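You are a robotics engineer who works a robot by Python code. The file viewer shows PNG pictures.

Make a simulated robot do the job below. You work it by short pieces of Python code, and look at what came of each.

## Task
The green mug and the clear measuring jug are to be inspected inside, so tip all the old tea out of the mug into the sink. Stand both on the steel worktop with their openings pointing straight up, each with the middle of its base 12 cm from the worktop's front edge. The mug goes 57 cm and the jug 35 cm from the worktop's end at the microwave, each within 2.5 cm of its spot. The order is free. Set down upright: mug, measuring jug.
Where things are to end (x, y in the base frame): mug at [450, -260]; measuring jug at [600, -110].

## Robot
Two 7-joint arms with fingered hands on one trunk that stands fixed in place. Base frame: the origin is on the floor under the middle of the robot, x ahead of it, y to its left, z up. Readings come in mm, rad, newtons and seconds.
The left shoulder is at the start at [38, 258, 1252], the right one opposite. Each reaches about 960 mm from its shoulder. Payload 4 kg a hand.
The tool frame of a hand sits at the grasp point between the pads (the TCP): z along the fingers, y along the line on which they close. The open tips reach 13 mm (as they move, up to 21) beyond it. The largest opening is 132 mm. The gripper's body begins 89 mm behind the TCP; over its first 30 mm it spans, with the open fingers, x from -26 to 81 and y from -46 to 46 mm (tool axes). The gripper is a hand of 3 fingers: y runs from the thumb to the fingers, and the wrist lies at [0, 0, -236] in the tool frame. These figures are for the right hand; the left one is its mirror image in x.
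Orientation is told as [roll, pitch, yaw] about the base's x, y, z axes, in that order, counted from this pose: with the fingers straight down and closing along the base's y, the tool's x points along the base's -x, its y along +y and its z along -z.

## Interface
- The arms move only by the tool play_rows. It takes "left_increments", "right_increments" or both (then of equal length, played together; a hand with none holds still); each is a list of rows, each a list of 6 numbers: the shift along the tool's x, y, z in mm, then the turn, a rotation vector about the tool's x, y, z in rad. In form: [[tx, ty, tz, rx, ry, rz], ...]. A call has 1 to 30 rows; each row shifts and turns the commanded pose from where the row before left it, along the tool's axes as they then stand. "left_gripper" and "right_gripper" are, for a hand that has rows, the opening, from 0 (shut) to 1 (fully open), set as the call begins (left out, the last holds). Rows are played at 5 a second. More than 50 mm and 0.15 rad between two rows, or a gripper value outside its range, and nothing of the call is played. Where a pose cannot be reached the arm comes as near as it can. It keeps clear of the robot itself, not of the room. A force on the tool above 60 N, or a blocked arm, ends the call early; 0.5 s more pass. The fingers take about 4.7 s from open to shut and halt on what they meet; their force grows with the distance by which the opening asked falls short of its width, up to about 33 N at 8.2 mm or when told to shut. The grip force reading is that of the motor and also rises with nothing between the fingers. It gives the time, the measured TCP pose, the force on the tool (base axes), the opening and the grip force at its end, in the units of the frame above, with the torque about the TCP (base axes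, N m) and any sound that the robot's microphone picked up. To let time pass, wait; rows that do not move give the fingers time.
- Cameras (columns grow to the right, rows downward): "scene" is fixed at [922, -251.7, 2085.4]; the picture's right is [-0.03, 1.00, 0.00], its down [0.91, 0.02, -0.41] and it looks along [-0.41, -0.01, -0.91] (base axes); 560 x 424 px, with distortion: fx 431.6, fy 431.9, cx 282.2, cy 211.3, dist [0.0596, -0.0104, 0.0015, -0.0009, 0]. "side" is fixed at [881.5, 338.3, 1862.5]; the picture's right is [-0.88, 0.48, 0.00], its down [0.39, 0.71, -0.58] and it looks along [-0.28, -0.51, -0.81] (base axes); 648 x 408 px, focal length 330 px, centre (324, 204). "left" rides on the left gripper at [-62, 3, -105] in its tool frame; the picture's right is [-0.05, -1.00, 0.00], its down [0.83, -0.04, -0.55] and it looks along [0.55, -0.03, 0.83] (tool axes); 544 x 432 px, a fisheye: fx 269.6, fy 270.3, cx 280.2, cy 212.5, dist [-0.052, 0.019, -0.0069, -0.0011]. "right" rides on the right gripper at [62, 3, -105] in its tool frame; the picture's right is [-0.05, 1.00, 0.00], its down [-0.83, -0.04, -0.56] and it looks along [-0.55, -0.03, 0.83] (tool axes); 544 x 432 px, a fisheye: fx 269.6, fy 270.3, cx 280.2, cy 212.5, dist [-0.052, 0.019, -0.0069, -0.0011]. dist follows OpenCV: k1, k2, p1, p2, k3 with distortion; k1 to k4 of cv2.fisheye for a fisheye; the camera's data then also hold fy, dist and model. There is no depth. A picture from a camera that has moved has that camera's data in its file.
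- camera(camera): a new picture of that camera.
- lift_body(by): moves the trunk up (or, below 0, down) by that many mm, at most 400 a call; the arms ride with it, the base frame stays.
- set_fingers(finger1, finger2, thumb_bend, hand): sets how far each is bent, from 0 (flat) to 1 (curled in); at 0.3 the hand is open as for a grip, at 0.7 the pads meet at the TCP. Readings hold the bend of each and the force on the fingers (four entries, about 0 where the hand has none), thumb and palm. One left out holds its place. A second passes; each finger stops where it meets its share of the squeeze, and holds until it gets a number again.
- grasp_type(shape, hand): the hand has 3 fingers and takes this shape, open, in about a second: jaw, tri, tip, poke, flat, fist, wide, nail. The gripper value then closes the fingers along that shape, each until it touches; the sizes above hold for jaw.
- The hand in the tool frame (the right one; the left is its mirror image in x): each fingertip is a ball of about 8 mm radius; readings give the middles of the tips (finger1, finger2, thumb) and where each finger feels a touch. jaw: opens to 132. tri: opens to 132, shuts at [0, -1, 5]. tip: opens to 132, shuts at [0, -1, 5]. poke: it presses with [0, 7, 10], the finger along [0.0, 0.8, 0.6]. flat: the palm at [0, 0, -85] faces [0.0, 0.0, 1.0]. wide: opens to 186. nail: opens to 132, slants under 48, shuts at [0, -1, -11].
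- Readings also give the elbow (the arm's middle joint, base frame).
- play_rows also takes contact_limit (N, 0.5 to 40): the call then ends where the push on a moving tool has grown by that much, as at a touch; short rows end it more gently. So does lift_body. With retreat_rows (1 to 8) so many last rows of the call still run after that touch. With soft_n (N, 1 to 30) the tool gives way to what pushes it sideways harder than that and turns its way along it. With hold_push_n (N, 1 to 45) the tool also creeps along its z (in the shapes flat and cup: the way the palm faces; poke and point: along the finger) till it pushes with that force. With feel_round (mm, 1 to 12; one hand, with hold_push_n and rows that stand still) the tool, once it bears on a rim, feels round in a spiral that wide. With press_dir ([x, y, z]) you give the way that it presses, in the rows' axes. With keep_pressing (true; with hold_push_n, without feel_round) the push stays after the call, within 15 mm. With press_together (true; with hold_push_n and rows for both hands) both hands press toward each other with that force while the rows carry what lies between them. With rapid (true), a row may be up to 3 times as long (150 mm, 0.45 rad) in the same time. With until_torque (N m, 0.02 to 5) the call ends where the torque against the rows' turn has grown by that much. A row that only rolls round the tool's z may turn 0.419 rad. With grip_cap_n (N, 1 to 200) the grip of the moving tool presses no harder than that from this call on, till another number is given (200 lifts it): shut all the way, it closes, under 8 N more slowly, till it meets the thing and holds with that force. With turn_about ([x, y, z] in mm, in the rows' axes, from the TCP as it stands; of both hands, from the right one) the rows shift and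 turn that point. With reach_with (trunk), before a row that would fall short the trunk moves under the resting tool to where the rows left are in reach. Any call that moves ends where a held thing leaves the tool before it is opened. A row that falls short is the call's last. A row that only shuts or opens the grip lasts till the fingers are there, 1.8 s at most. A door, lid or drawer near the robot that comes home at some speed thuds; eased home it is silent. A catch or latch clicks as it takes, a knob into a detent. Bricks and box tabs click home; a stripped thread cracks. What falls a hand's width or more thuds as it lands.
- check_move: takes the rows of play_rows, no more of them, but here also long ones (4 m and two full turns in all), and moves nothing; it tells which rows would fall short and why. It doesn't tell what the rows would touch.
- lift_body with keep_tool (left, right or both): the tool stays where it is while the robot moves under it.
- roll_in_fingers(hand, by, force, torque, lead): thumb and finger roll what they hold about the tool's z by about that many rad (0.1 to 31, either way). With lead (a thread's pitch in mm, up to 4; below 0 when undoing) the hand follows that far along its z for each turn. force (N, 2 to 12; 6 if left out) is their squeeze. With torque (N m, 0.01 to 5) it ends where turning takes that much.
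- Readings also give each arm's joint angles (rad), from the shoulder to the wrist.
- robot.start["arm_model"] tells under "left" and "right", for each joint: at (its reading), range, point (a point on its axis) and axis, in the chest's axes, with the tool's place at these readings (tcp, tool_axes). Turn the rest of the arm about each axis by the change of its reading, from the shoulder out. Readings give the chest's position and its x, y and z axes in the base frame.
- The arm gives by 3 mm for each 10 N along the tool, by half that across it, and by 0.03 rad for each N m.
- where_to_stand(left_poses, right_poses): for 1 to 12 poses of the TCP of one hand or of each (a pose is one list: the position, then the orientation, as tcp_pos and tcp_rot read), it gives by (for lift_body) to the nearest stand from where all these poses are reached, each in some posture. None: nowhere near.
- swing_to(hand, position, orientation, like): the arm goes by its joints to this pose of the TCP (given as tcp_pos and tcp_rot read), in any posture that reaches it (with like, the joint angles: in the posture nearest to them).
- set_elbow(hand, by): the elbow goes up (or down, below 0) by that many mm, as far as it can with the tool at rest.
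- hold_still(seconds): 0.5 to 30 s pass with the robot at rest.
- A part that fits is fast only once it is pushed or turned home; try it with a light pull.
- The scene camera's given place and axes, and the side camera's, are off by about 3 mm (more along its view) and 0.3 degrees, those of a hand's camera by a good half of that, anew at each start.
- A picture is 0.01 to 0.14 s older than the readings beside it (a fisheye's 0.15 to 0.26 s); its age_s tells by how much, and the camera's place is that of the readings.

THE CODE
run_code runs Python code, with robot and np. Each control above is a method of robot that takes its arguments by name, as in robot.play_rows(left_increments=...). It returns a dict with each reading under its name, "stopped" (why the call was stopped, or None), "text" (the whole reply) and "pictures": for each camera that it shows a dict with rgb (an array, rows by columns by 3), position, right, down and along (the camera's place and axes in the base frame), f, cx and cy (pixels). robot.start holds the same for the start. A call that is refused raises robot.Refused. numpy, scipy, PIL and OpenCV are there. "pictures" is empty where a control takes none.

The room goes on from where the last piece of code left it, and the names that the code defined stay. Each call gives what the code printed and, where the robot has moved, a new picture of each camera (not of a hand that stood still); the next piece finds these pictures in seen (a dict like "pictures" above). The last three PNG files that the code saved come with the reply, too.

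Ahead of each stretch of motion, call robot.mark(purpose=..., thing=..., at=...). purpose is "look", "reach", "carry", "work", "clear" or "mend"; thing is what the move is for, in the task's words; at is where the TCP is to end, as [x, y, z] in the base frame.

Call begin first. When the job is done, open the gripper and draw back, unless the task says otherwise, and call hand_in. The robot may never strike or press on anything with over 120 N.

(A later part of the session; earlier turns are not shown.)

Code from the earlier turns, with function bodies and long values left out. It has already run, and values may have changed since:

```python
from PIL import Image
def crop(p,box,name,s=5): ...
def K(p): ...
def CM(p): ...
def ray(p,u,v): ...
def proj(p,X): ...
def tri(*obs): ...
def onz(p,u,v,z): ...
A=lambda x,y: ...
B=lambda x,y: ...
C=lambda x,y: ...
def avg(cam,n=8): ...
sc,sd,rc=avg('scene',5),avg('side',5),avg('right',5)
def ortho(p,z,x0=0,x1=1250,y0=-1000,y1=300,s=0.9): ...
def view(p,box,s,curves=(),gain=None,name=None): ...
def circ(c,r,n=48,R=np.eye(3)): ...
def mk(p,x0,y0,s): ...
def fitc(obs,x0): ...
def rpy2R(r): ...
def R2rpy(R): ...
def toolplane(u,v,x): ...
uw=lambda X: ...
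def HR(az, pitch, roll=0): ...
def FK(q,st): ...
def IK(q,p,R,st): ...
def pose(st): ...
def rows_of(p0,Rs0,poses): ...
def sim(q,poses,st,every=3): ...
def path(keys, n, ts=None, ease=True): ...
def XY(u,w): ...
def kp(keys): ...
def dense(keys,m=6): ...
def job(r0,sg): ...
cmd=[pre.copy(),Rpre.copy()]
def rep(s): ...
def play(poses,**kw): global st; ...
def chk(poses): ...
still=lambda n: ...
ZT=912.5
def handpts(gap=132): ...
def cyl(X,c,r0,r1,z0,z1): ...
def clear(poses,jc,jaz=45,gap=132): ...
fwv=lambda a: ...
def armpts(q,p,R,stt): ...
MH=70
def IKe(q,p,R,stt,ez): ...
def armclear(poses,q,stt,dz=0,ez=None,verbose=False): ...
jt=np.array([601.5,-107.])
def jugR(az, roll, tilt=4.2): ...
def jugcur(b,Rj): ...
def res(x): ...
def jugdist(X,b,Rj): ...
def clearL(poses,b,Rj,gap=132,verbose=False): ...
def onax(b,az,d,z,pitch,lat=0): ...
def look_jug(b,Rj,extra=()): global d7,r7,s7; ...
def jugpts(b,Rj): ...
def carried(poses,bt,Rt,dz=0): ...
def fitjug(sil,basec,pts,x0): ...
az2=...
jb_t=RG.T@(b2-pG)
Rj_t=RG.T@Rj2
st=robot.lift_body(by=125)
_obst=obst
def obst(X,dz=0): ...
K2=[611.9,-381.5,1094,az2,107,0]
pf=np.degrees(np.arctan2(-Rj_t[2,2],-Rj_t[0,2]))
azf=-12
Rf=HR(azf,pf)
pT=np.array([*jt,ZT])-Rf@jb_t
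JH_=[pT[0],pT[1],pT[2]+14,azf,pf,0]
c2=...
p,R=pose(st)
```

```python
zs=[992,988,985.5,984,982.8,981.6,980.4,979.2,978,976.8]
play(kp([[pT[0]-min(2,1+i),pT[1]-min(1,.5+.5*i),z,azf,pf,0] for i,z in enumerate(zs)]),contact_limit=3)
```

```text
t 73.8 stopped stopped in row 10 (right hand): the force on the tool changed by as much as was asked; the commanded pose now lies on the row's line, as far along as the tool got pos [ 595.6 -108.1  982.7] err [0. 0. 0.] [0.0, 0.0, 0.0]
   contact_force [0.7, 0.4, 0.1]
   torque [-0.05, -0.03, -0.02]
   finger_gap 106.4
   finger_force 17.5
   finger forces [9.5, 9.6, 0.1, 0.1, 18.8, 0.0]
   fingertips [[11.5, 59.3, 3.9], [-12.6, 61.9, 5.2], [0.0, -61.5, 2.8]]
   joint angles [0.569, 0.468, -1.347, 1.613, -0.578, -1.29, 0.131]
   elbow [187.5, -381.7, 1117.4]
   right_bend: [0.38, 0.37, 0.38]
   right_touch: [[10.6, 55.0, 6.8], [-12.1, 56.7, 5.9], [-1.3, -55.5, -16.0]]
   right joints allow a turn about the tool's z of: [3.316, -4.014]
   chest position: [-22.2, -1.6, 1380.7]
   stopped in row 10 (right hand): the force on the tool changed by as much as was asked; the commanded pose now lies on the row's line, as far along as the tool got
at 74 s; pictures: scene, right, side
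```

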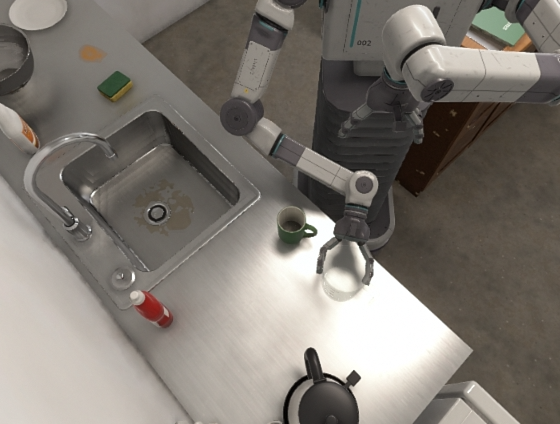

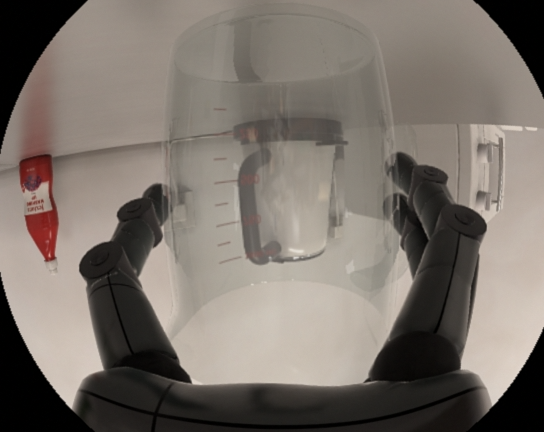

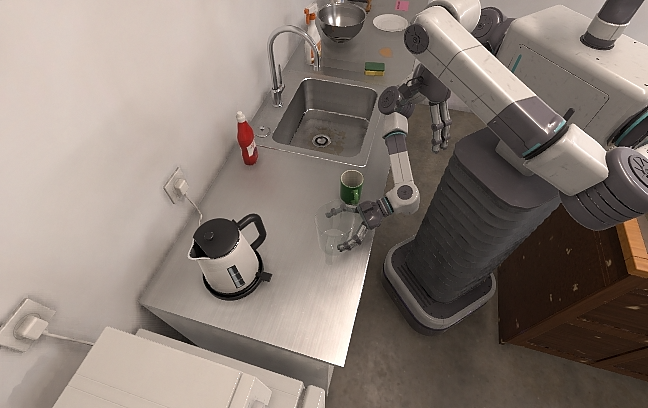

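```python
KJ=[pT[0]-2,pT[1]-1,982.7,azf,pf,0]; cmd[0],cmd[1]=kp([KJ])[0]
mp=np.array([453.3,-241.6]); jp=np.array([601.5,-109.])
s9,d9,l9=avg('scene',3),avg('side',3),avg('left',3)
mh=np.array([[*(mp+r*fwv(MH)),z] for r,z in [(42,992),(52,992),(62,985),(68,972),(69,960),(65,947),(55,935),(42,930)]])
cur=[circ([*mp,ZT],36),circ([*mp,1006],38),mh]
view(s9,(240,180,330,260),9,cur,name='a.png'); view(l9,(320,30,420,120),9,cur,name='b.png')
_hp=handpts
def handpts(gap=132): return np.r_[_hp(gap),[[-38,-13,-97,10],[-38,-13,-118,10]]]
am=28; MG=[*(mp-3.5*fwv(am)),970,am,40,0]; MP=[*(mp-30*fwv(am)),1030,am,40,0]
back=lambda d,h:[*(np.array(KJ[:2])-d*fwv(azf)),KJ[2]+h,azf,pf,0]
c3=path([KJ,back(45,12),back(80,32),[475,-135,1068,0,29,0],[436,-225,1066,20,38,0],MP],26,ts=[0,55,100,200,320,390])
clear(c3,jp,50); clear(path([MP,MG],6),jp,50,106)
qq=armclear(c3+path([MP,MG],4),st['right_joint angles'],st,0,None,True)
for ez in (1090,1250): armclear(c3,st['right_joint angles'],st,0,ez)
chk(c3+path([MP,MG],4))
```

```text
{'mug': (35.9, 25), 'mh': (23.9, 8), 'jug': (5.5, 0), 'jh': (26.9, 0), 'bottle': (319.2, 25), 'wall': (432.5, 25), 'top': (27.0, 0), 'left': (7.2, 12)}
{'mug': (13.4, 5), 'mh': (19.6, 5), 'jug': (123.4, 5), 'jh': (129.1, 4), 'bottle': (325.5, 5), 'wall': (437.2, 5), 'top': (36.6, 5), 'left': (136.8, 0)}
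0 [ 593. -107.  983.] {'mug': 41, 'top': 27, 'left': 211} [ 0.57  0.47 -1.35  1.61 -0.58 -1.29  0.14] 0.0 [ 188. -383. 1116.]
1 [ 589. -106.  984.] {'mug': 41, 'top': 28, 'left': 210} [ 0.56  0.47 -1.35  1.62 -0.58 -1.3   0.14] 0.0 [ 186. -383. 1115.]
2 [ 584. -105.  985.] {'mug': 41, 'top': 28, 'left': 210} [ 0.56  0.47 -1.35  1.64 -0.59 -1.31  0.14] 0.0 [ 185. -384. 1115.]
3 [ 578. -104.  986.] {'mug': 38, 'top': 30, 'left': 210} [ 0.55  0.48 -1.35  1.65 -0.59 -1.32  0.13] 0.0 [ 183. -385. 1114.]
4 [ 571. -102.  988.] {'mug': 33, 'top': 32, 'left': 209} [ 0.54  0.48 -1.35  1.68 -0.6  -1.34  0.13] 0.0 [ 180. -387. 1113.]
5 [ 561. -100.  991.] {'mug': 29, 'top': 35, 'left': 207} [ 0.53  0.49 -1.36  1.71 -0.6  -1.36  0.12] 0.0 [ 176. -389. 1112.]
6 [549. -97. 996.] {'mug': 26, 'top': 40, 'left': 205} [ 0.52  0.49 -1.36  1.74 -0.61 -1.39  0.11] 0.0 [ 173. -390. 1110.]
7 [ 535.  -94. 1003.] {'mug': 22, 'top': 47, 'left': 200} [ 0.5   0.5  -1.37  1.79 -0.63 -1.43  0.1 ] 0.0 [ 168. -392. 1109.]
8 [ 520.  -91. 1013.] {'mug': 22, 'top': 79, 'left': 195} [ 0.49  0.5  -1.38  1.84 -0.64 -1.47  0.08] 0.0 [ 164. -394. 1107.]
9 [ 508.  -93. 1026.] {'mug': 25, 'top': 92, 'left': 186} [ 0.48  0.53 -1.37  1.91 -0.63 -1.49  0.05] 0.0 [ 160. -403. 1110.]
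10 [ 497. -103. 1043.] {'mug': 38, 'top': 109, 'left': 174} [ 0.48  0.6  -1.36  2.02 -0.58 -1.48  0.  ] 0.0 [ 154. -423. 1119.]
11 [ 487. -117. 1059.] {'mug': 46, 'top': 125, 'left': 149} [ 0.47  0.7  -1.34  2.14 -0.51 -1.44 -0.05] 0.0 [ 146. -452. 1135.]
12 [ 477. -132. 1068.] {'mug': 51, 'top': 127, 'left': 134} [ 0.47  0.81 -1.32  2.25 -0.43 -1.37 -0.09] 0.0 [ 136. -481. 1155.]
13 [ 467. -149. 1068.] {'mug': 51, 'top': 132, 'left': 131} [ 0.46  0.92 -1.3   2.32 -0.37 -1.28 -0.11] 0.0 [ 121. -509. 1179.]
14 [ 457. -169. 1068.] {'mug': 51, 'top': 134, 'left': 133} [ 0.45  1.06 -1.28  2.38 -0.31 -1.16 -0.13] 0.0 [ 104. -539. 1211.]
15 [ 449. -189. 1067.] {'mug': 50, 'top': 134, 'left': 139} [ 0.44  1.2  -1.26  2.42 -0.24 -1.02 -0.14] 0.0 [  86. -563. 1249.]
16 [ 442. -207. 1067.] {'mug': 49, 'top': 133, 'left': 149} [ 0.44  1.32 -1.25  2.44 -0.2  -0.88 -0.16] 0.0 [  71. -579. 1283.]
17 [ 437. -221. 1066.] {'mug': 50, 'top': 133, 'left': 158} [ 0.44  1.41 -1.24  2.45 -0.16 -0.77 -0.17] 0.0 [  59. -587. 1309.]
18 [ 434. -231. 1064.] {'mug': 50, 'top': 131, 'left': 166} [ 0.44  1.46 -1.24  2.44 -0.15 -0.68 -0.19] 0.0 [  51. -591. 1326.]
19 [ 432. -238. 1059.] {'mug': 47, 'top': 125, 'left': 175} [ 0.43  1.5  -1.24  2.42 -0.15 -0.61 -0.19] 0.0 [  46. -593. 1336.]
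20 [ 430. -244. 1052.] {'mug': 44, 'top': 118, 'left': 184} [ 0.42  1.51 -1.25  2.4  -0.16 -0.56 -0.19] 0.0 [  43. -594. 1341.]
21 [ 429. -248. 1045.] {'mug': 41, 'top': 112, 'left': 191} [ 0.42  1.52 -1.25  2.38 -0.18 -0.52 -0.19] 0.0 [  42. -595. 1344.]
22 [ 428. -251. 1040.] {'mug': 39, 'top': 107, 'left': 197} [ 0.41  1.53 -1.25  2.37 -0.19 -0.49 -0.19] 0.0 [  41. -595. 1345.]
23 [ 427. -253. 1036.] {'mug': 38, 'top': 102, 'left': 201} [ 0.41  1.53 -1.26  2.35 -0.2  -0.47 -0.18] 0.0 [  40. -595. 1345.]
24 [ 427. -254. 1033.] {'mug': 37, 'top': 99, 'left': 205} [ 0.41  1.53 -1.26  2.34 -0.21 -0.45 -0.18] 0.0 [  40. -595. 1345.]
25 [ 427. -256. 1030.] {'mug': 36, 'top': 97, 'left': 207} [ 0.4   1.53 -1.26  2.33 -0.22 -0.44 -0.18] 0.0 [  40. -595. 1345.]
26 [ 430. -254. 1022.] {'mug': 32, 'top': 89, 'left': 210} [ 0.4   1.5  -1.26  2.31 -0.23 -0.44 -0.18] 0.0 [  43. -594. 1337.]
27 [ 439. -249. 1000.] {'mug': 26, 'top': 67, 'left': 217} [ 0.39  1.43 -1.27  2.25 -0.25 -0.44 -0.19] 0.0 [  52. -589. 1314.]
28 [ 447. -245.  978.] {'mug': 18, 'top': 44, 'left': 226} [ 0.39  1.36 -1.27  2.18 -0.27 -0.44 -0.19] 0.0 [  59. -583. 1293.]
29 [ 450. -243.  970.] {'mug': 15, 'top': 37, 'left': 230} [ 0.38  1.34 -1.28  2.15 -0.28 -0.43 -0.19] 0.0 [  62. -581. 1286.]
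dz 0 ez None {'mug': (15, 29), 'top': (27, 0), 'left': (131, 13)} end elbow [  62. -581. 1286.] [ 0.38  1.34 -1.28  2.15 -0.28 -0.43 -0.19] 0.0
dz 0 ez 1090 {'mug': (22, 7), 'top': (27, 0), 'left': (131, 13)} end elbow [-100. -392. 1090.] [-0.47  0.41 -0.02  2.46  0.5  -1.05 -1.72] 0.0
dz 0 ez 1250 {'mug': (22, 7), 'top': (27, 0), 'left': (131, 13)} end elbow [ -30. -568. 1250.] [-0.54  1.18 -0.21  2.41  0.22 -0.59 -0.87] 0.0
max step 24.2 0.086 every row is in reach
right fingertips at the last pose, as now bent (base frame): [[419.0, -192.0, 956.0], [431.0, -183.0, 975.0], [482.0, -296.0, 966.0]]
at 74 s; pictures: scene, side, a.png, b.png
```

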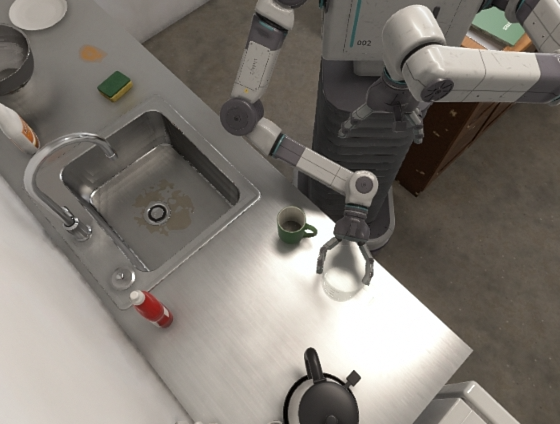

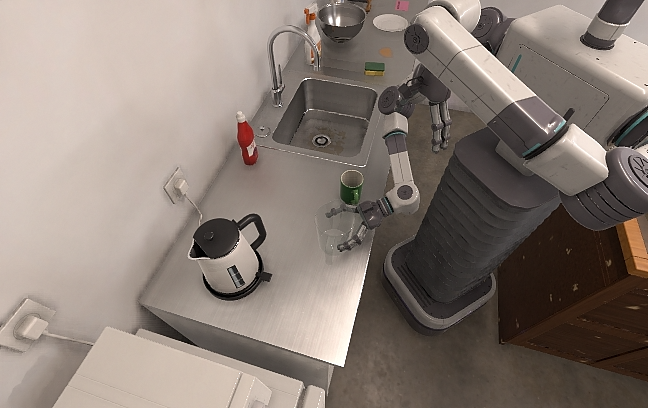

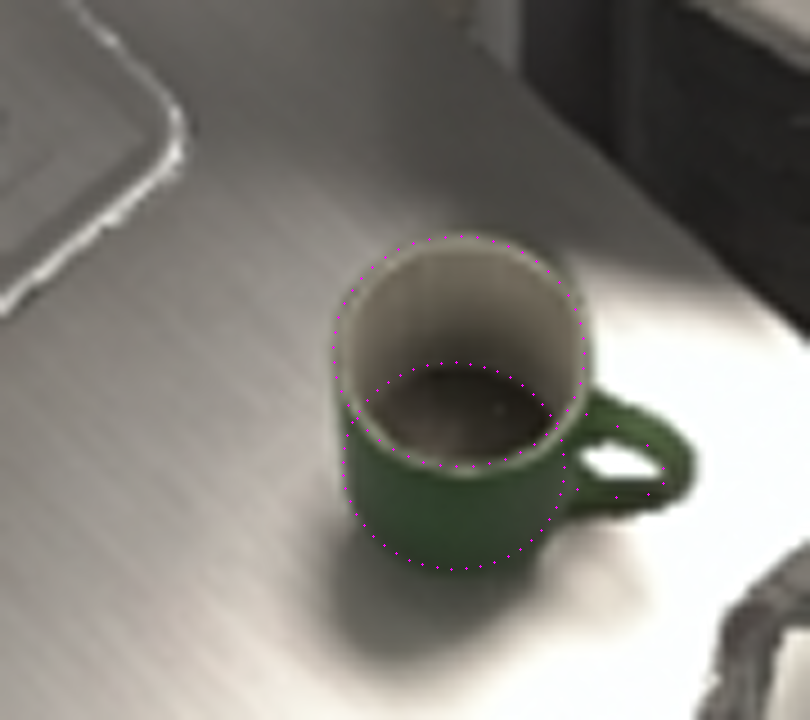

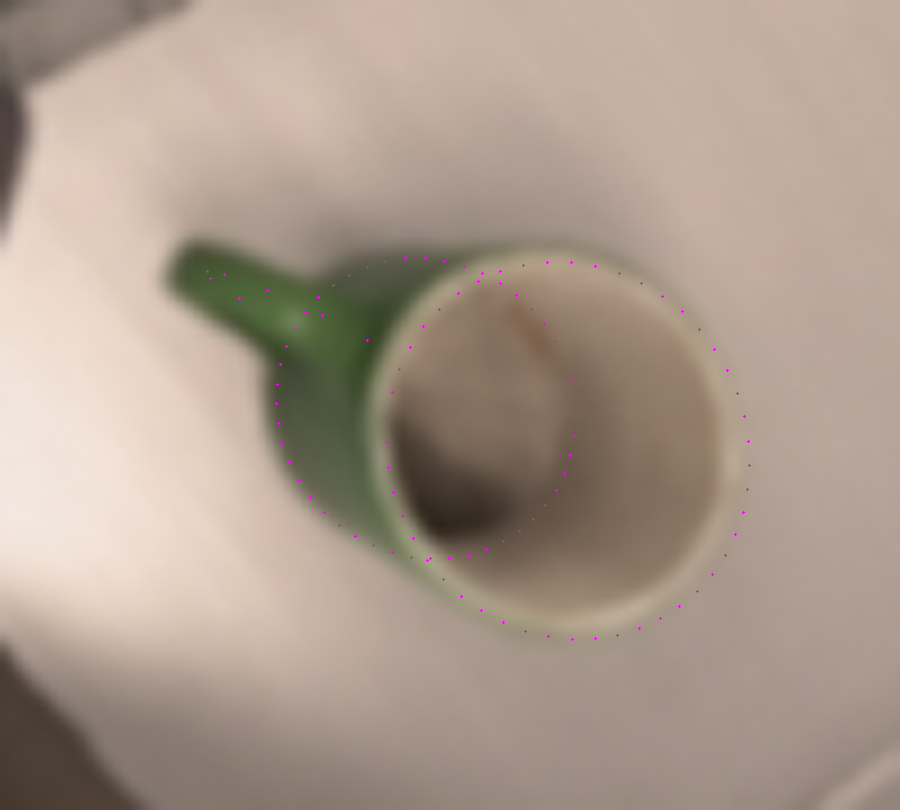

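```python
robot.mark(purpose='clear',thing='clear measuring jug',at=[float(x) for x in back(80,32)[:3]])
play(still(1),right_gripper=1.0)
if max(st['right_finger forces'])<0.6 and st['right_finger_gap']>127:
    robot.mark(purpose='mend',thing='green mug',at=[float(x) for x in MG[:3]])
    play(c3)
Rup=np.array([[*fwv(50),0],[*fwv(140),0],[0,0,1]]).T
look_jug(np.array([*jp,ZT]),Rup,[circ([*mp,ZT],36),circ([*mp,1006],38),mh])
```

```text
t 75.3 stopped None pos [ 595.8 -108.   982.4] err [-0.2 -0.6 -0.3] [-0.0, 0.003, 0.006]
   contact_force [0.4, -0.7, 0.5]
   torque [-0.01, -0.02, 0.02]
   finger_gap 130.5
   finger_force 0.0
   finger forces [0.0, 0.1, 0.0, 0.0, 0.1, 0.0]
   fingertips [[12.1, 73.8, 5.7], [-12.1, 74.1, 4.8], [0.4, -75.3, 3.6]]
   joint angles [0.569, 0.466, -1.346, 1.611, -0.578, -1.288, 0.134]
   elbow [188.6, -382.8, 1116.5]
   right_mean force: [0.07, 0.49, -0.18]
   right_bend: [0.3, 0.3, 0.31]
   right joints allow a turn about the tool's z of: [3.316, -4.014]
   chest position: [-22.3, -1.7, 1380.7]
t 80.9 stopped None pos [ 427.2 -255.1 1029.2] err [ 0.4  0.6 -0.8] [0.003, 0.0, -0.004]
   contact_force [-0.1, 1.0, 1.2]
   torque [-0.02, -0.03, -0.01]
   finger_gap 130.6
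   finger_force 0.1
   finger forces [0.1, 0.0, 0.0, 0.1, 0.1, 0.0]
   fingertips [[12.1, 73.8, 5.7], [-12.1, 74.1, 4.8], [0.4, -75.3, 3.6]]
   joint angles [0.372, 1.525, -1.23, 2.339, -0.23, -0.452, -0.171]
   elbow [41.2, -593.0, 1344.3]
   right_bend: [0.3, 0.3, 0.31]
   right joints allow a turn about the tool's z of: [3.142, -2.793]
   chest position: [-23.7, -1.9, 1383.0]
[(280, 215, 400, 335), (283, 181, 383, 281)]
at 81 s; pictures: scene, right, side, a.png, b.png, c.png
```

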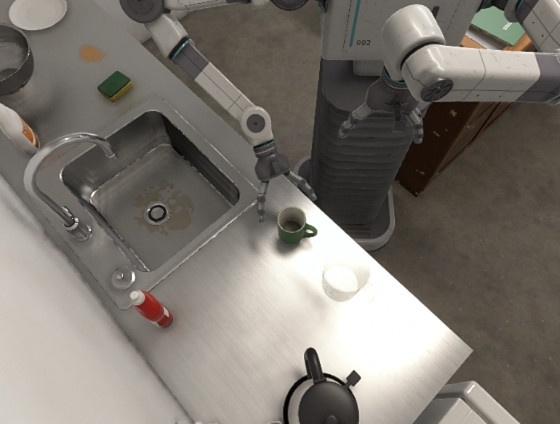

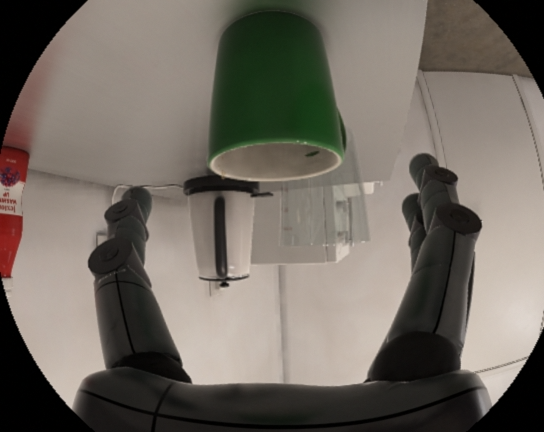

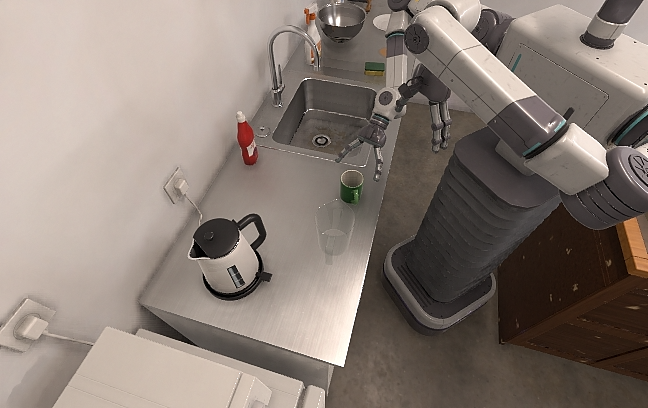

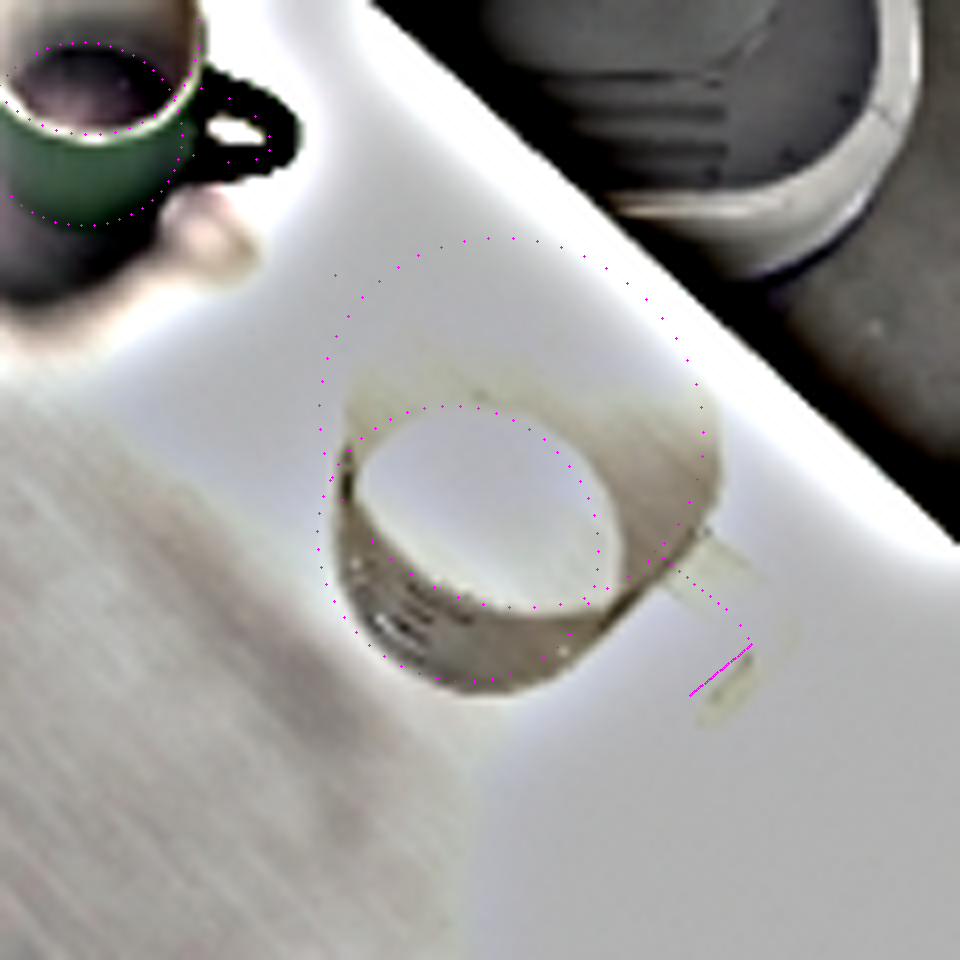

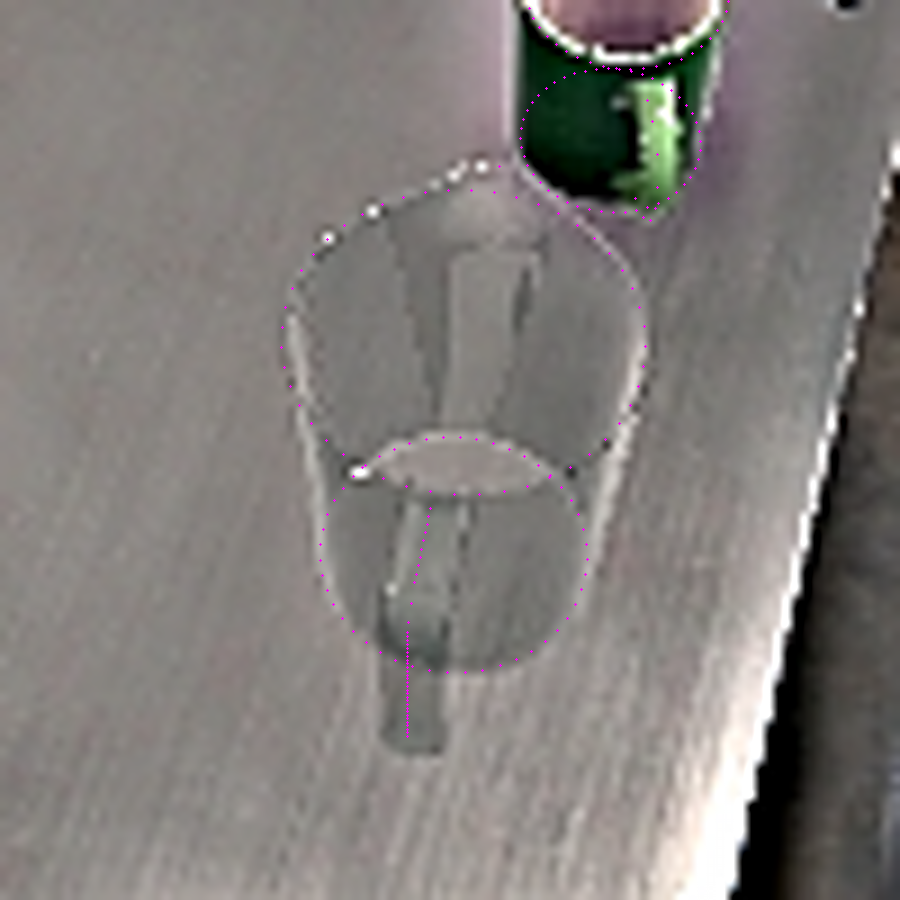

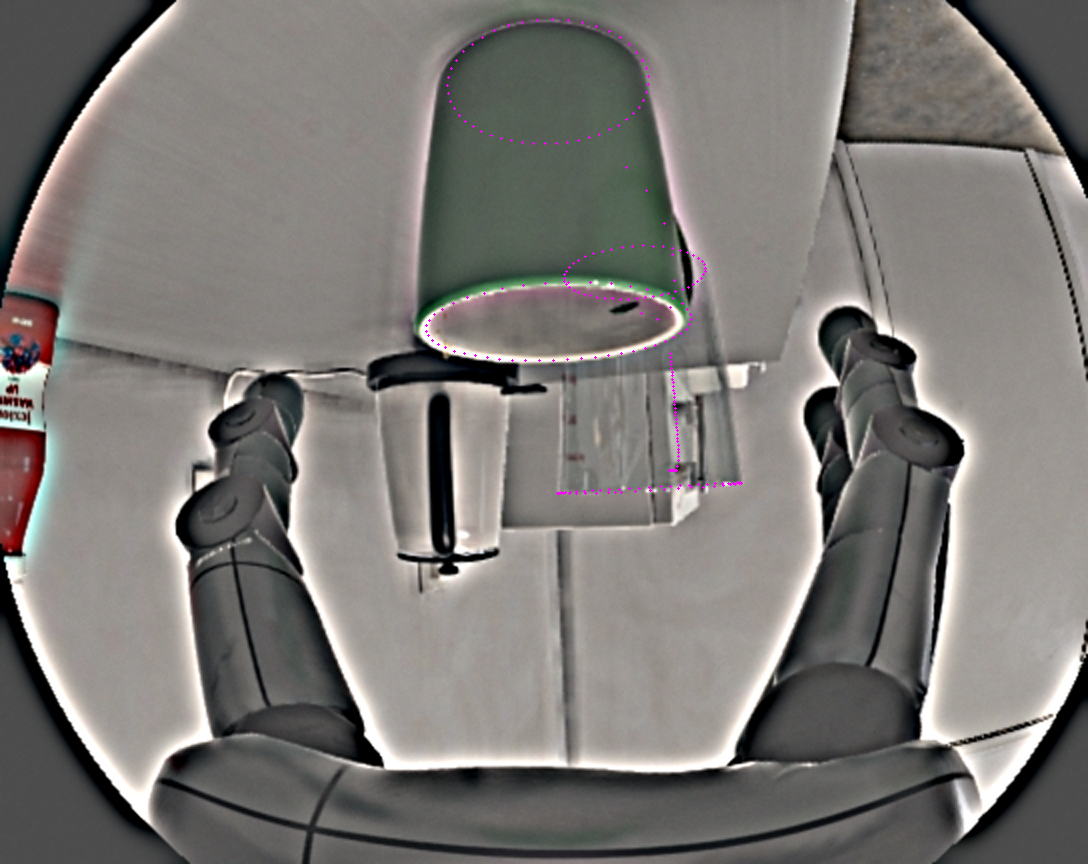

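```python
robot.mark(purpose='mend',thing='green mug',at=[float(x) for x in MG[:3]])
play(path([MP,MG],7),right_gripper=0.8)
if not st['stopped'] and np.linalg.norm(pose(st)[0]-cmd[0])<4 and max(st['right_finger forces'])<1:
    play(still(2),right_gripper=0.0,grip_cap_n=22)
l10=avg('left',8)
im=np.clip((l10['rgbf'][50:105,352:407]-40)*1.7,0,255).astype(np.uint8); Image.fromarray(im).resize((880,880),Image.BICUBIC).save('a.png')
```

```text
t 82.7 stopped None pos [ 449.9 -242.7  969. ] err [-0.3  0.5 -1. ] [0.002, -0.0, -0.005]
   contact_force [0.1, 0.5, 0.3]
   torque [-0.04, 0.0, -0.01]
   finger_gap 102.9
   finger_force 0.1
   finger forces [0.1, 0.0, 0.1, 0.0, 0.0, 0.1]
   fingertips [[12.1, 60.8, 4.4], [-11.5, 60.0, 5.6], [-0.4, -60.8, 3.2]]
   joint angles [0.347, 1.33, -1.241, 2.155, -0.276, -0.449, -0.204]
   elbow [58.2, -581.3, 1282.1]
   right_bend: [0.38, 0.38, 0.39]
   right joints allow a turn about the tool's z of: [5.236, -3.316]
   chest position: [-23.5, -1.8, 1383.0]
t 84.9 stopped None pos [ 449.9 -242.8  968.8] err [-0.3  0.4 -1.2] [0.004, -0.0, -0.004]
   contact_force [0.1, -0.1, 0.4]
   torque [-0.02, 0.04, 0.02]
   finger_gap 69.8
   finger_force 21.7
   finger forces [10.5, 11.1, 0.1, 0.0, 21.3, 0.0]
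   fingertips [[11.9, 42.0, 5.5], [-11.7, 40.7, 4.8], [0.7, -46.4, 3.9]]
   joint angles [0.349, 1.33, -1.243, 2.155, -0.272, -0.447, -0.206]
   elbow [58.2, -581.3, 1282.1]
   right_mean force: [0.07, 0.27, 0.06]
   right_bend: [0.5, 0.5, 0.48]
   right_touch: [[10.6, 37.7, 7.1], [-11.2, 36.0, 5.1], [-0.7, -40.7, 3.3]]
   right joints allow a turn about the tool's z of: [5.236, -3.316]
   chest position: [-23.5, -1.8, 1383.0]
at 85 s; pictures: scene, right, side, a.png
```

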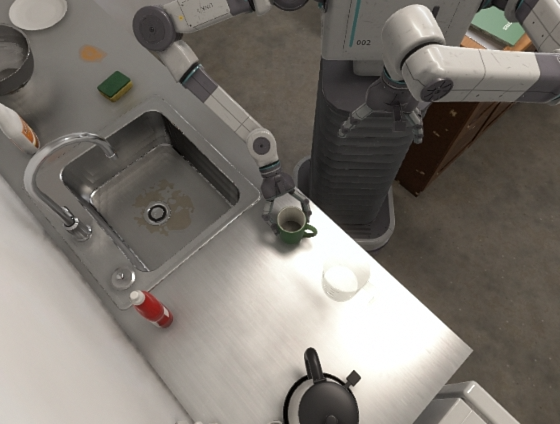

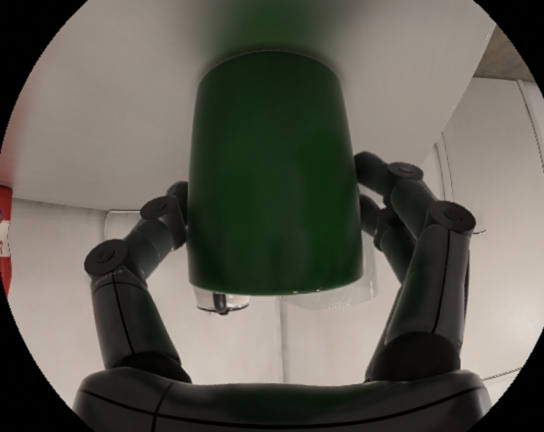

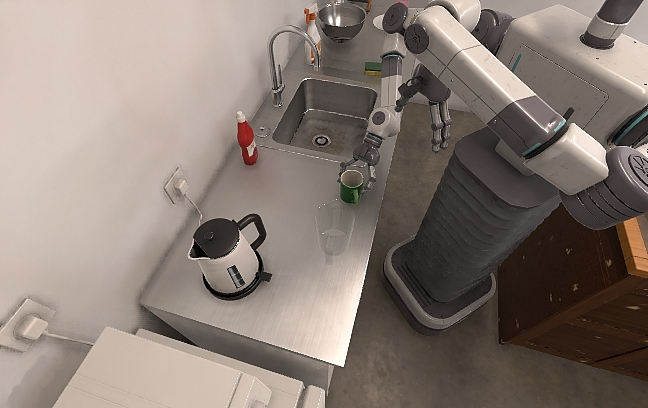

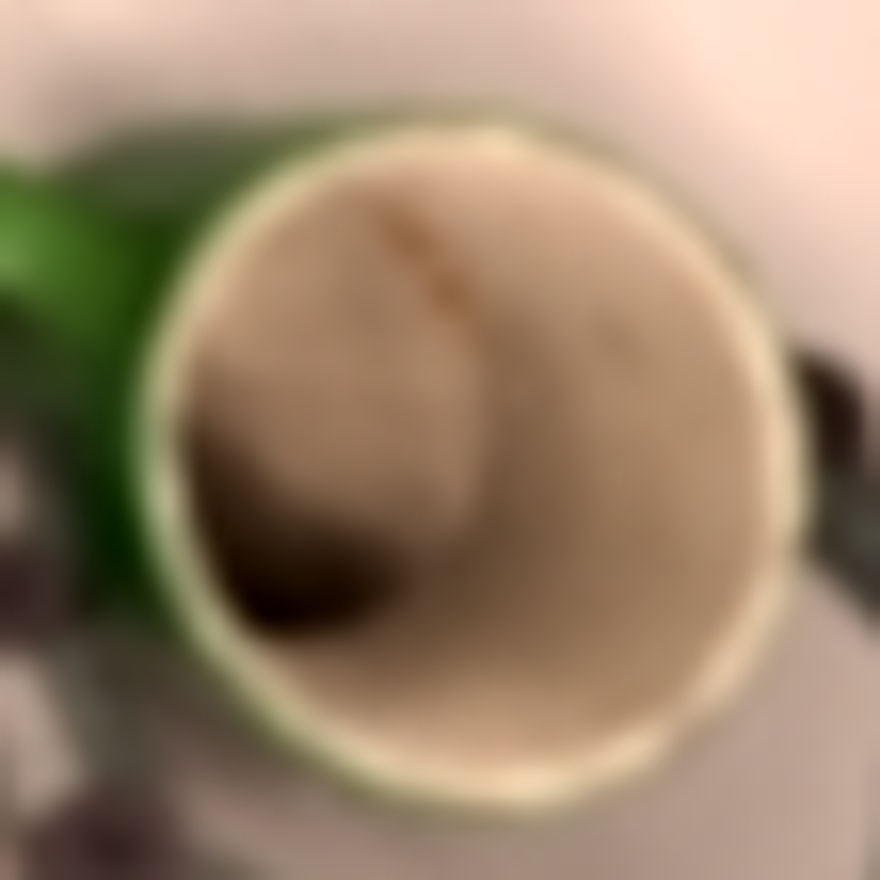

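```python
MG=np.array(MG,float); dxy=np.array([448,-261.])-mp
off=lambda f,h: MG+np.array([*(dxy*f),h,0,0,0])
robot.mark(purpose='mend',thing='green mug',at=[float(x) for x in off(1,0)[:3]])
play(kp([off(0,4),off(.25,8),off(.6,9),off(.9,7),off(1,4)]))
if not st['stopped']:
    play(kp([off(1,h) for h in (2,.5,-.7,-1.8,-2.8,-3.8)]),contact_limit=3.5)
```

```text
t 86.4 stopped None pos [ 446.4 -263.5  974.2] err [ 1.5 -0.9  0.2] [0.003, 0.002, 0.003]
   contact_force [0.0, -0.3, -2.5]
   torque [0.02, 0.04, 0.0]
   finger_gap 69.8
   finger_force 22.3
   finger forces [10.5, 11.2, 0.0, 0.1, 22.0, 0.0]
   fingertips [[11.9, 42.0, 5.5], [-11.7, 40.7, 4.8], [0.7, -46.4, 3.9]]
   joint angles [0.319, 1.396, -1.215, 2.155, -0.318, -0.384, -0.147]
   elbow [54.1, -588.0, 1298.8]
   right_bend: [0.5, 0.5, 0.48]
   right_touch: [[10.5, 36.8, 5.7], [-10.9, 35.8, 4.5], [-1.2, -41.0, 4.2]]
   right joints allow a turn about the tool's z of: [5.236, -3.142]
   chest position: [-23.2, -2.0, 1383.0]
t 87.8 stopped stopped in row 5 (right hand): the force on the tool changed by as much as was asked; the commanded pose now lies on the row's line, as far along as the tool got pos [ 445.2 -262.4  969. ] err [0. 0. 0.] [0.0, 0.0, 0.0]
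   contact_force [-1.1, 0.1, -1.2]
   torque [-0.05, 0.01, 0.0]
   finger_gap 69.8
   finger_force 22.4
   finger forces [10.6, 11.3, 0.1, 0.1, 22.0, 0.1]
   fingertips [[11.9, 42.0, 5.5], [-11.7, 40.7, 4.8], [0.7, -46.4, 3.9]]
   joint angles [0.311, 1.388, -1.211, 2.143, -0.33, -0.379, -0.138]
   elbow [50.2, -587.1, 1299.1]
   right_bend: [0.5, 0.5, 0.48]
   right_touch: [[10.0, 37.1, 6.1], [-10.8, 36.2, 6.1], [-0.9, -41.0, 4.1]]
   right joints allow a turn about the tool's z of: [5.236, -3.142]
   chest position: [-23.4, -2.1, 1383.0]
   stopped in row 5 (right hand): the force on the tool changed by as much as was asked; the commanded pose now lies on the row's line, as far along as the tool got
at 88 s; pictures: scene, right, side
```

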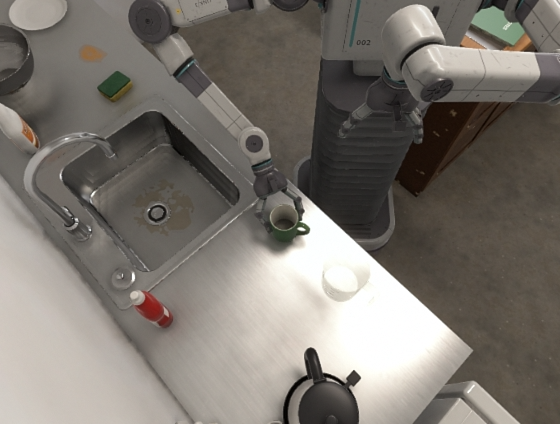

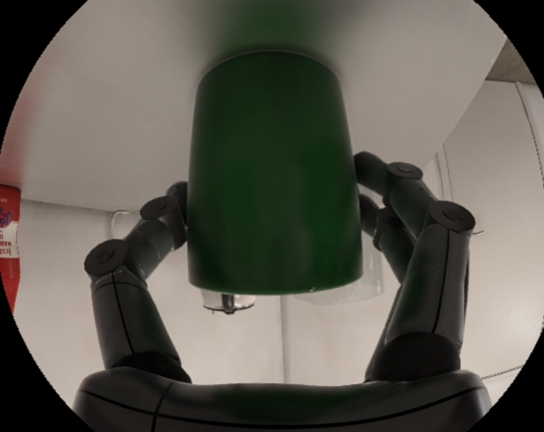

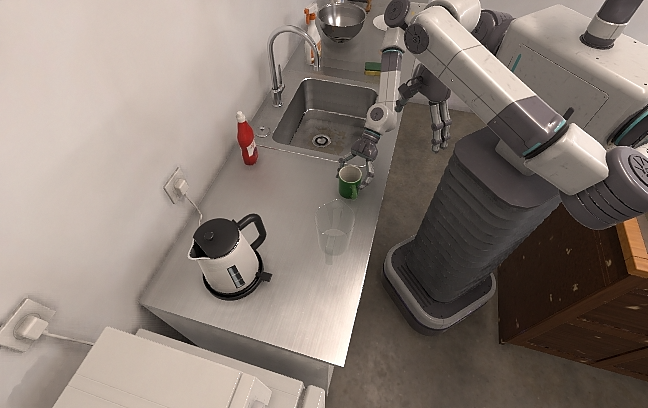

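```python
KM=off(1,-1); cmd[0],cmd[1]=kp([KM])[0]; mp=np.array([448.5,-261.2])
END=[405,-345,1110,22,48,0]
c4=path([KM,[*(KM[:2]-32*fwv(am)),1035,am,41,0],END],12)
clear(c4,jp,50); armclear(c4,st['right_joint angles'],st); chk(c4)
ok='every row is in reach' in robot.check_move(right_increments=rows_of(cmd[0],cmd[1],c4))['text']
robot.mark(purpose='clear',thing='green mug',at=END[:3])
play(still(1),right_gripper=1.0)
if ok and max(st['right_finger forces'])<0.6 and st['right_finger_gap']>120: play(c4)
sF,dF,lF=avg('scene',4),avg('side',4),avg('left',4)
cur=[circ([450,-260,ZT],36),circ([450,-260,1006],38),circ([600,-110,ZT],48.5),circ([600,-110,1055.5],59)]
view(sF,(250,190,400,320),7,cur,name='a.png'); view(dF,(295,150,395,280),8,cur,gain=2,name='b.png')
Image.fromarray(np.hstack([sc['rgb'],sF['rgb']])).resize((1680,636)).save('c.png')
```

```text
{'mug': (17.6, 0), 'mh': (31.6, 0), 'jug': (138.8, 0), 'jh': (141.8, 0), 'bottle': (277.8, 11), 'wall': (387.3, 11), 'top': (39.7, 0), 'left': (133.1, 7)}
dz 0 ez None {'mug': (18, 0), 'top': (40, 0), 'left': (208, 8)} end elbow [  -2. -577. 1502.] [ 0.28  2.   -1.    2.5   0.15 -0.29 -0.18] 0.0
max step 23.7 0.037 every row is in reach
right fingertips at the last pose, as now bent (base frame): [[385.0, -308.0, 1098.0], [401.0, -303.0, 1114.0], [425.0, -387.0, 1107.0]]
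t 89.6 stopped None pos [ 445.3 -262.4  968.8] err [ 0.4  0.2 -0.2] [0.003, 0.0, 0.004]
   contact_force [-0.8, 0.4, 0.1]
   torque [0.03, 0.01, 0.05]
   finger_gap 131.7
   finger_force 0.1
   finger forces [0.1, 0.0, 0.1, 0.0, 0.1, 0.0]
   fingertips [[12.1, 74.1, 5.3], [-11.4, 74.0, 5.1], [0.6, -75.3, 4.0]]
   joint angles [0.311, 1.388, -1.211, 2.142, -0.333, -0.379, -0.138]
   elbow [50.2, -587.1, 1299.1]
   right_mean force: [-0.18, -0.28, -0.44]
   right_bend: [0.3, 0.3, 0.29]
   right joints allow a turn about the tool's z of: [5.236, -3.142]
   chest position: [-23.5, -1.9, 1383.0]
t 92.4 stopped None pos [ 405.4 -345.5 1111.2] err [ 0.4 -0.5  1.2] [-0.001, -0.001, 0.004]
   contact_force [0.5, -0.1, 0.5]
   torque [0.03, -0.01, -0.01]
   finger_gap 131.7
   finger_force 0.1
   finger forces [0.1, 0.0, 0.0, 0.0, 0.0, 0.1]
   fingertips [[12.1, 74.1, 5.3], [-11.4, 74.0, 5.1], [0.6, -75.3, 4.0]]
   joint angles [0.276, 2.014, -0.988, 2.51, 0.143, -0.291, -0.176]
   elbow [-2.7, -577.2, 1508.5]
   right_bend: [0.3, 0.3, 0.28]
   right joints allow a turn about the tool's z of: [3.142, -4.887]
   chest position: [-23.9, -2.0, 1383.0]
at 92 s; pictures: scene, right, side, a.png, b.png, c.png
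```

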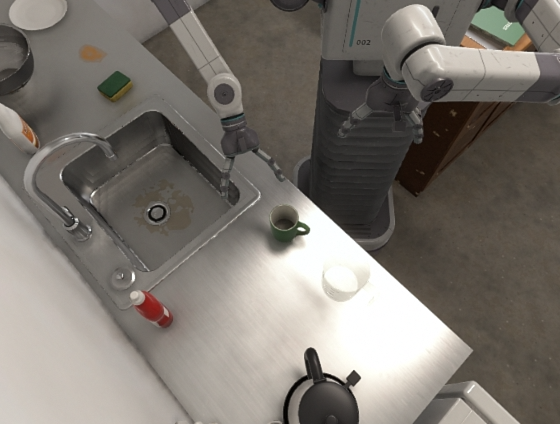

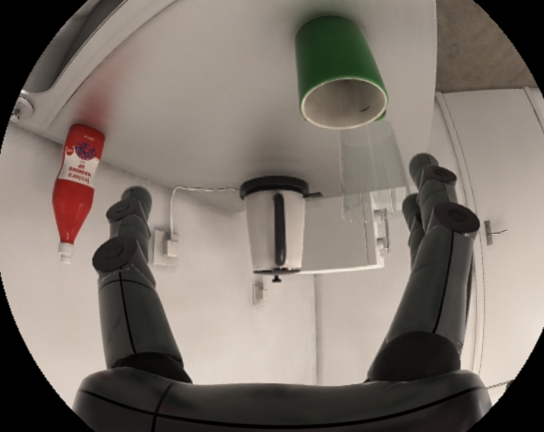

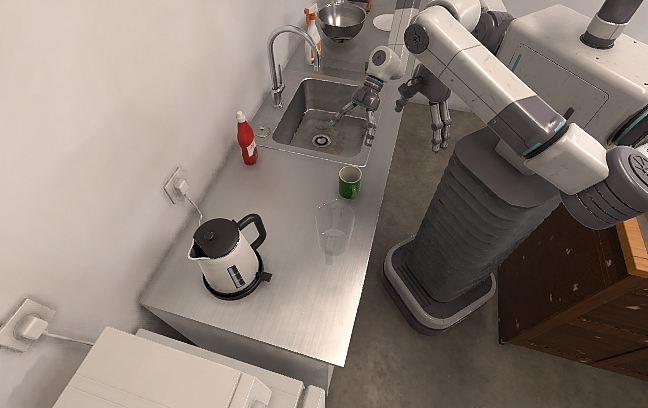

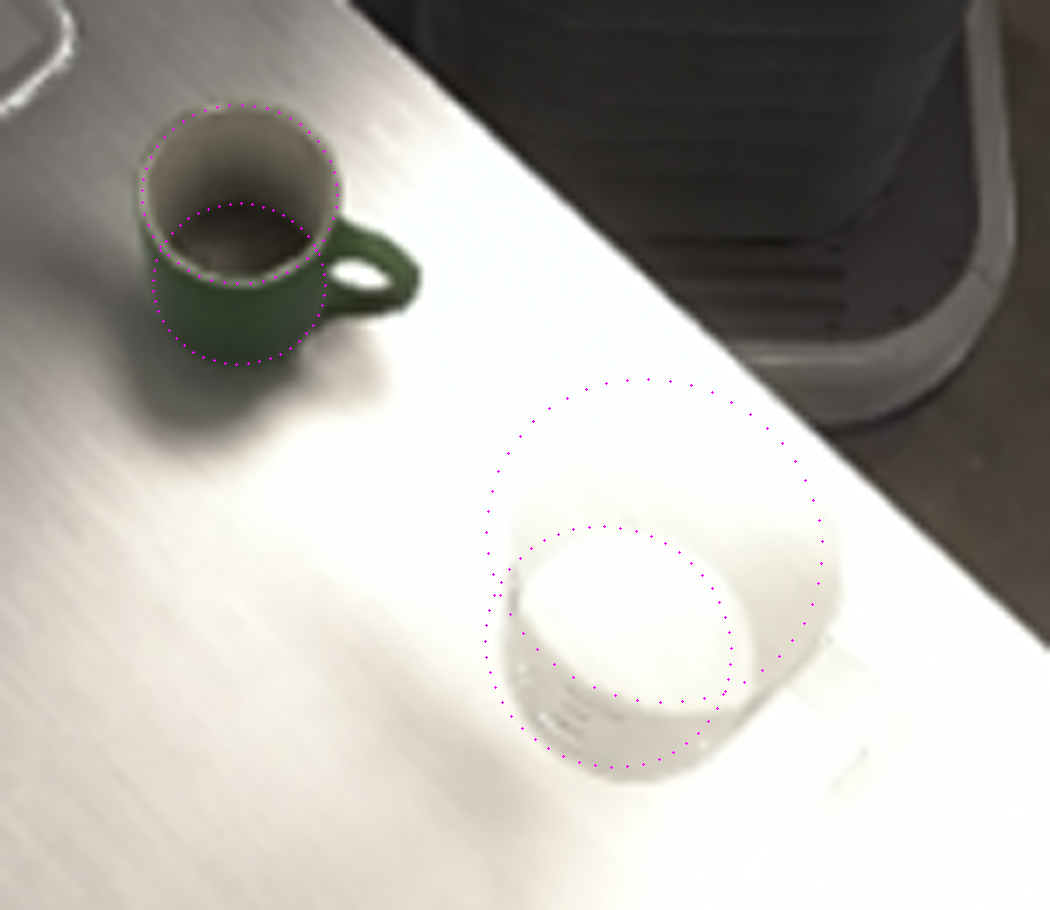

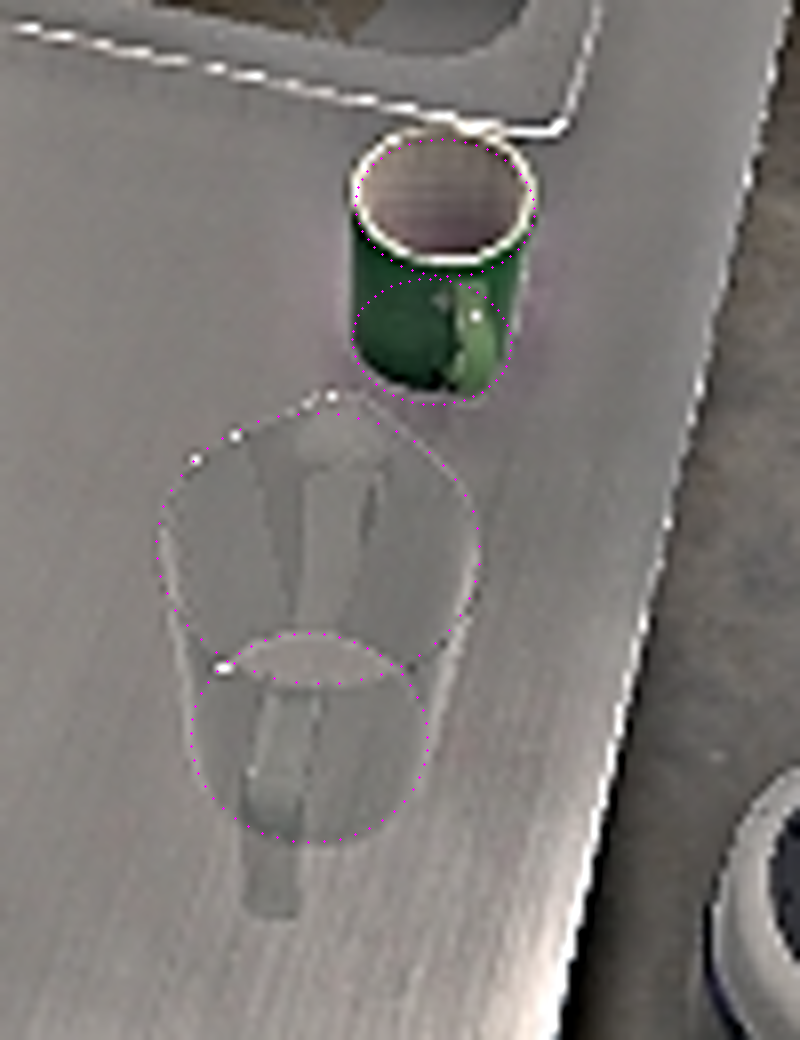

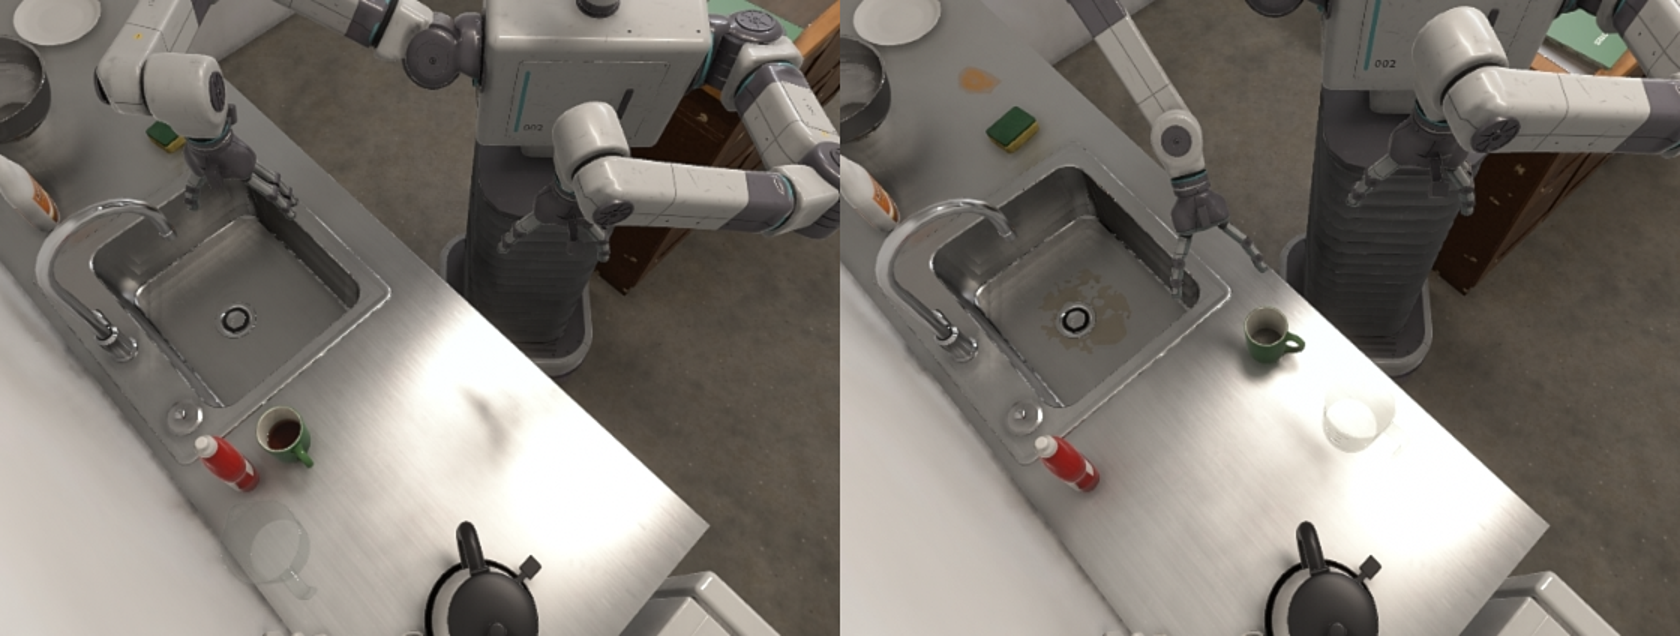

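Request:
hand_in()

```text
Handed in.
```

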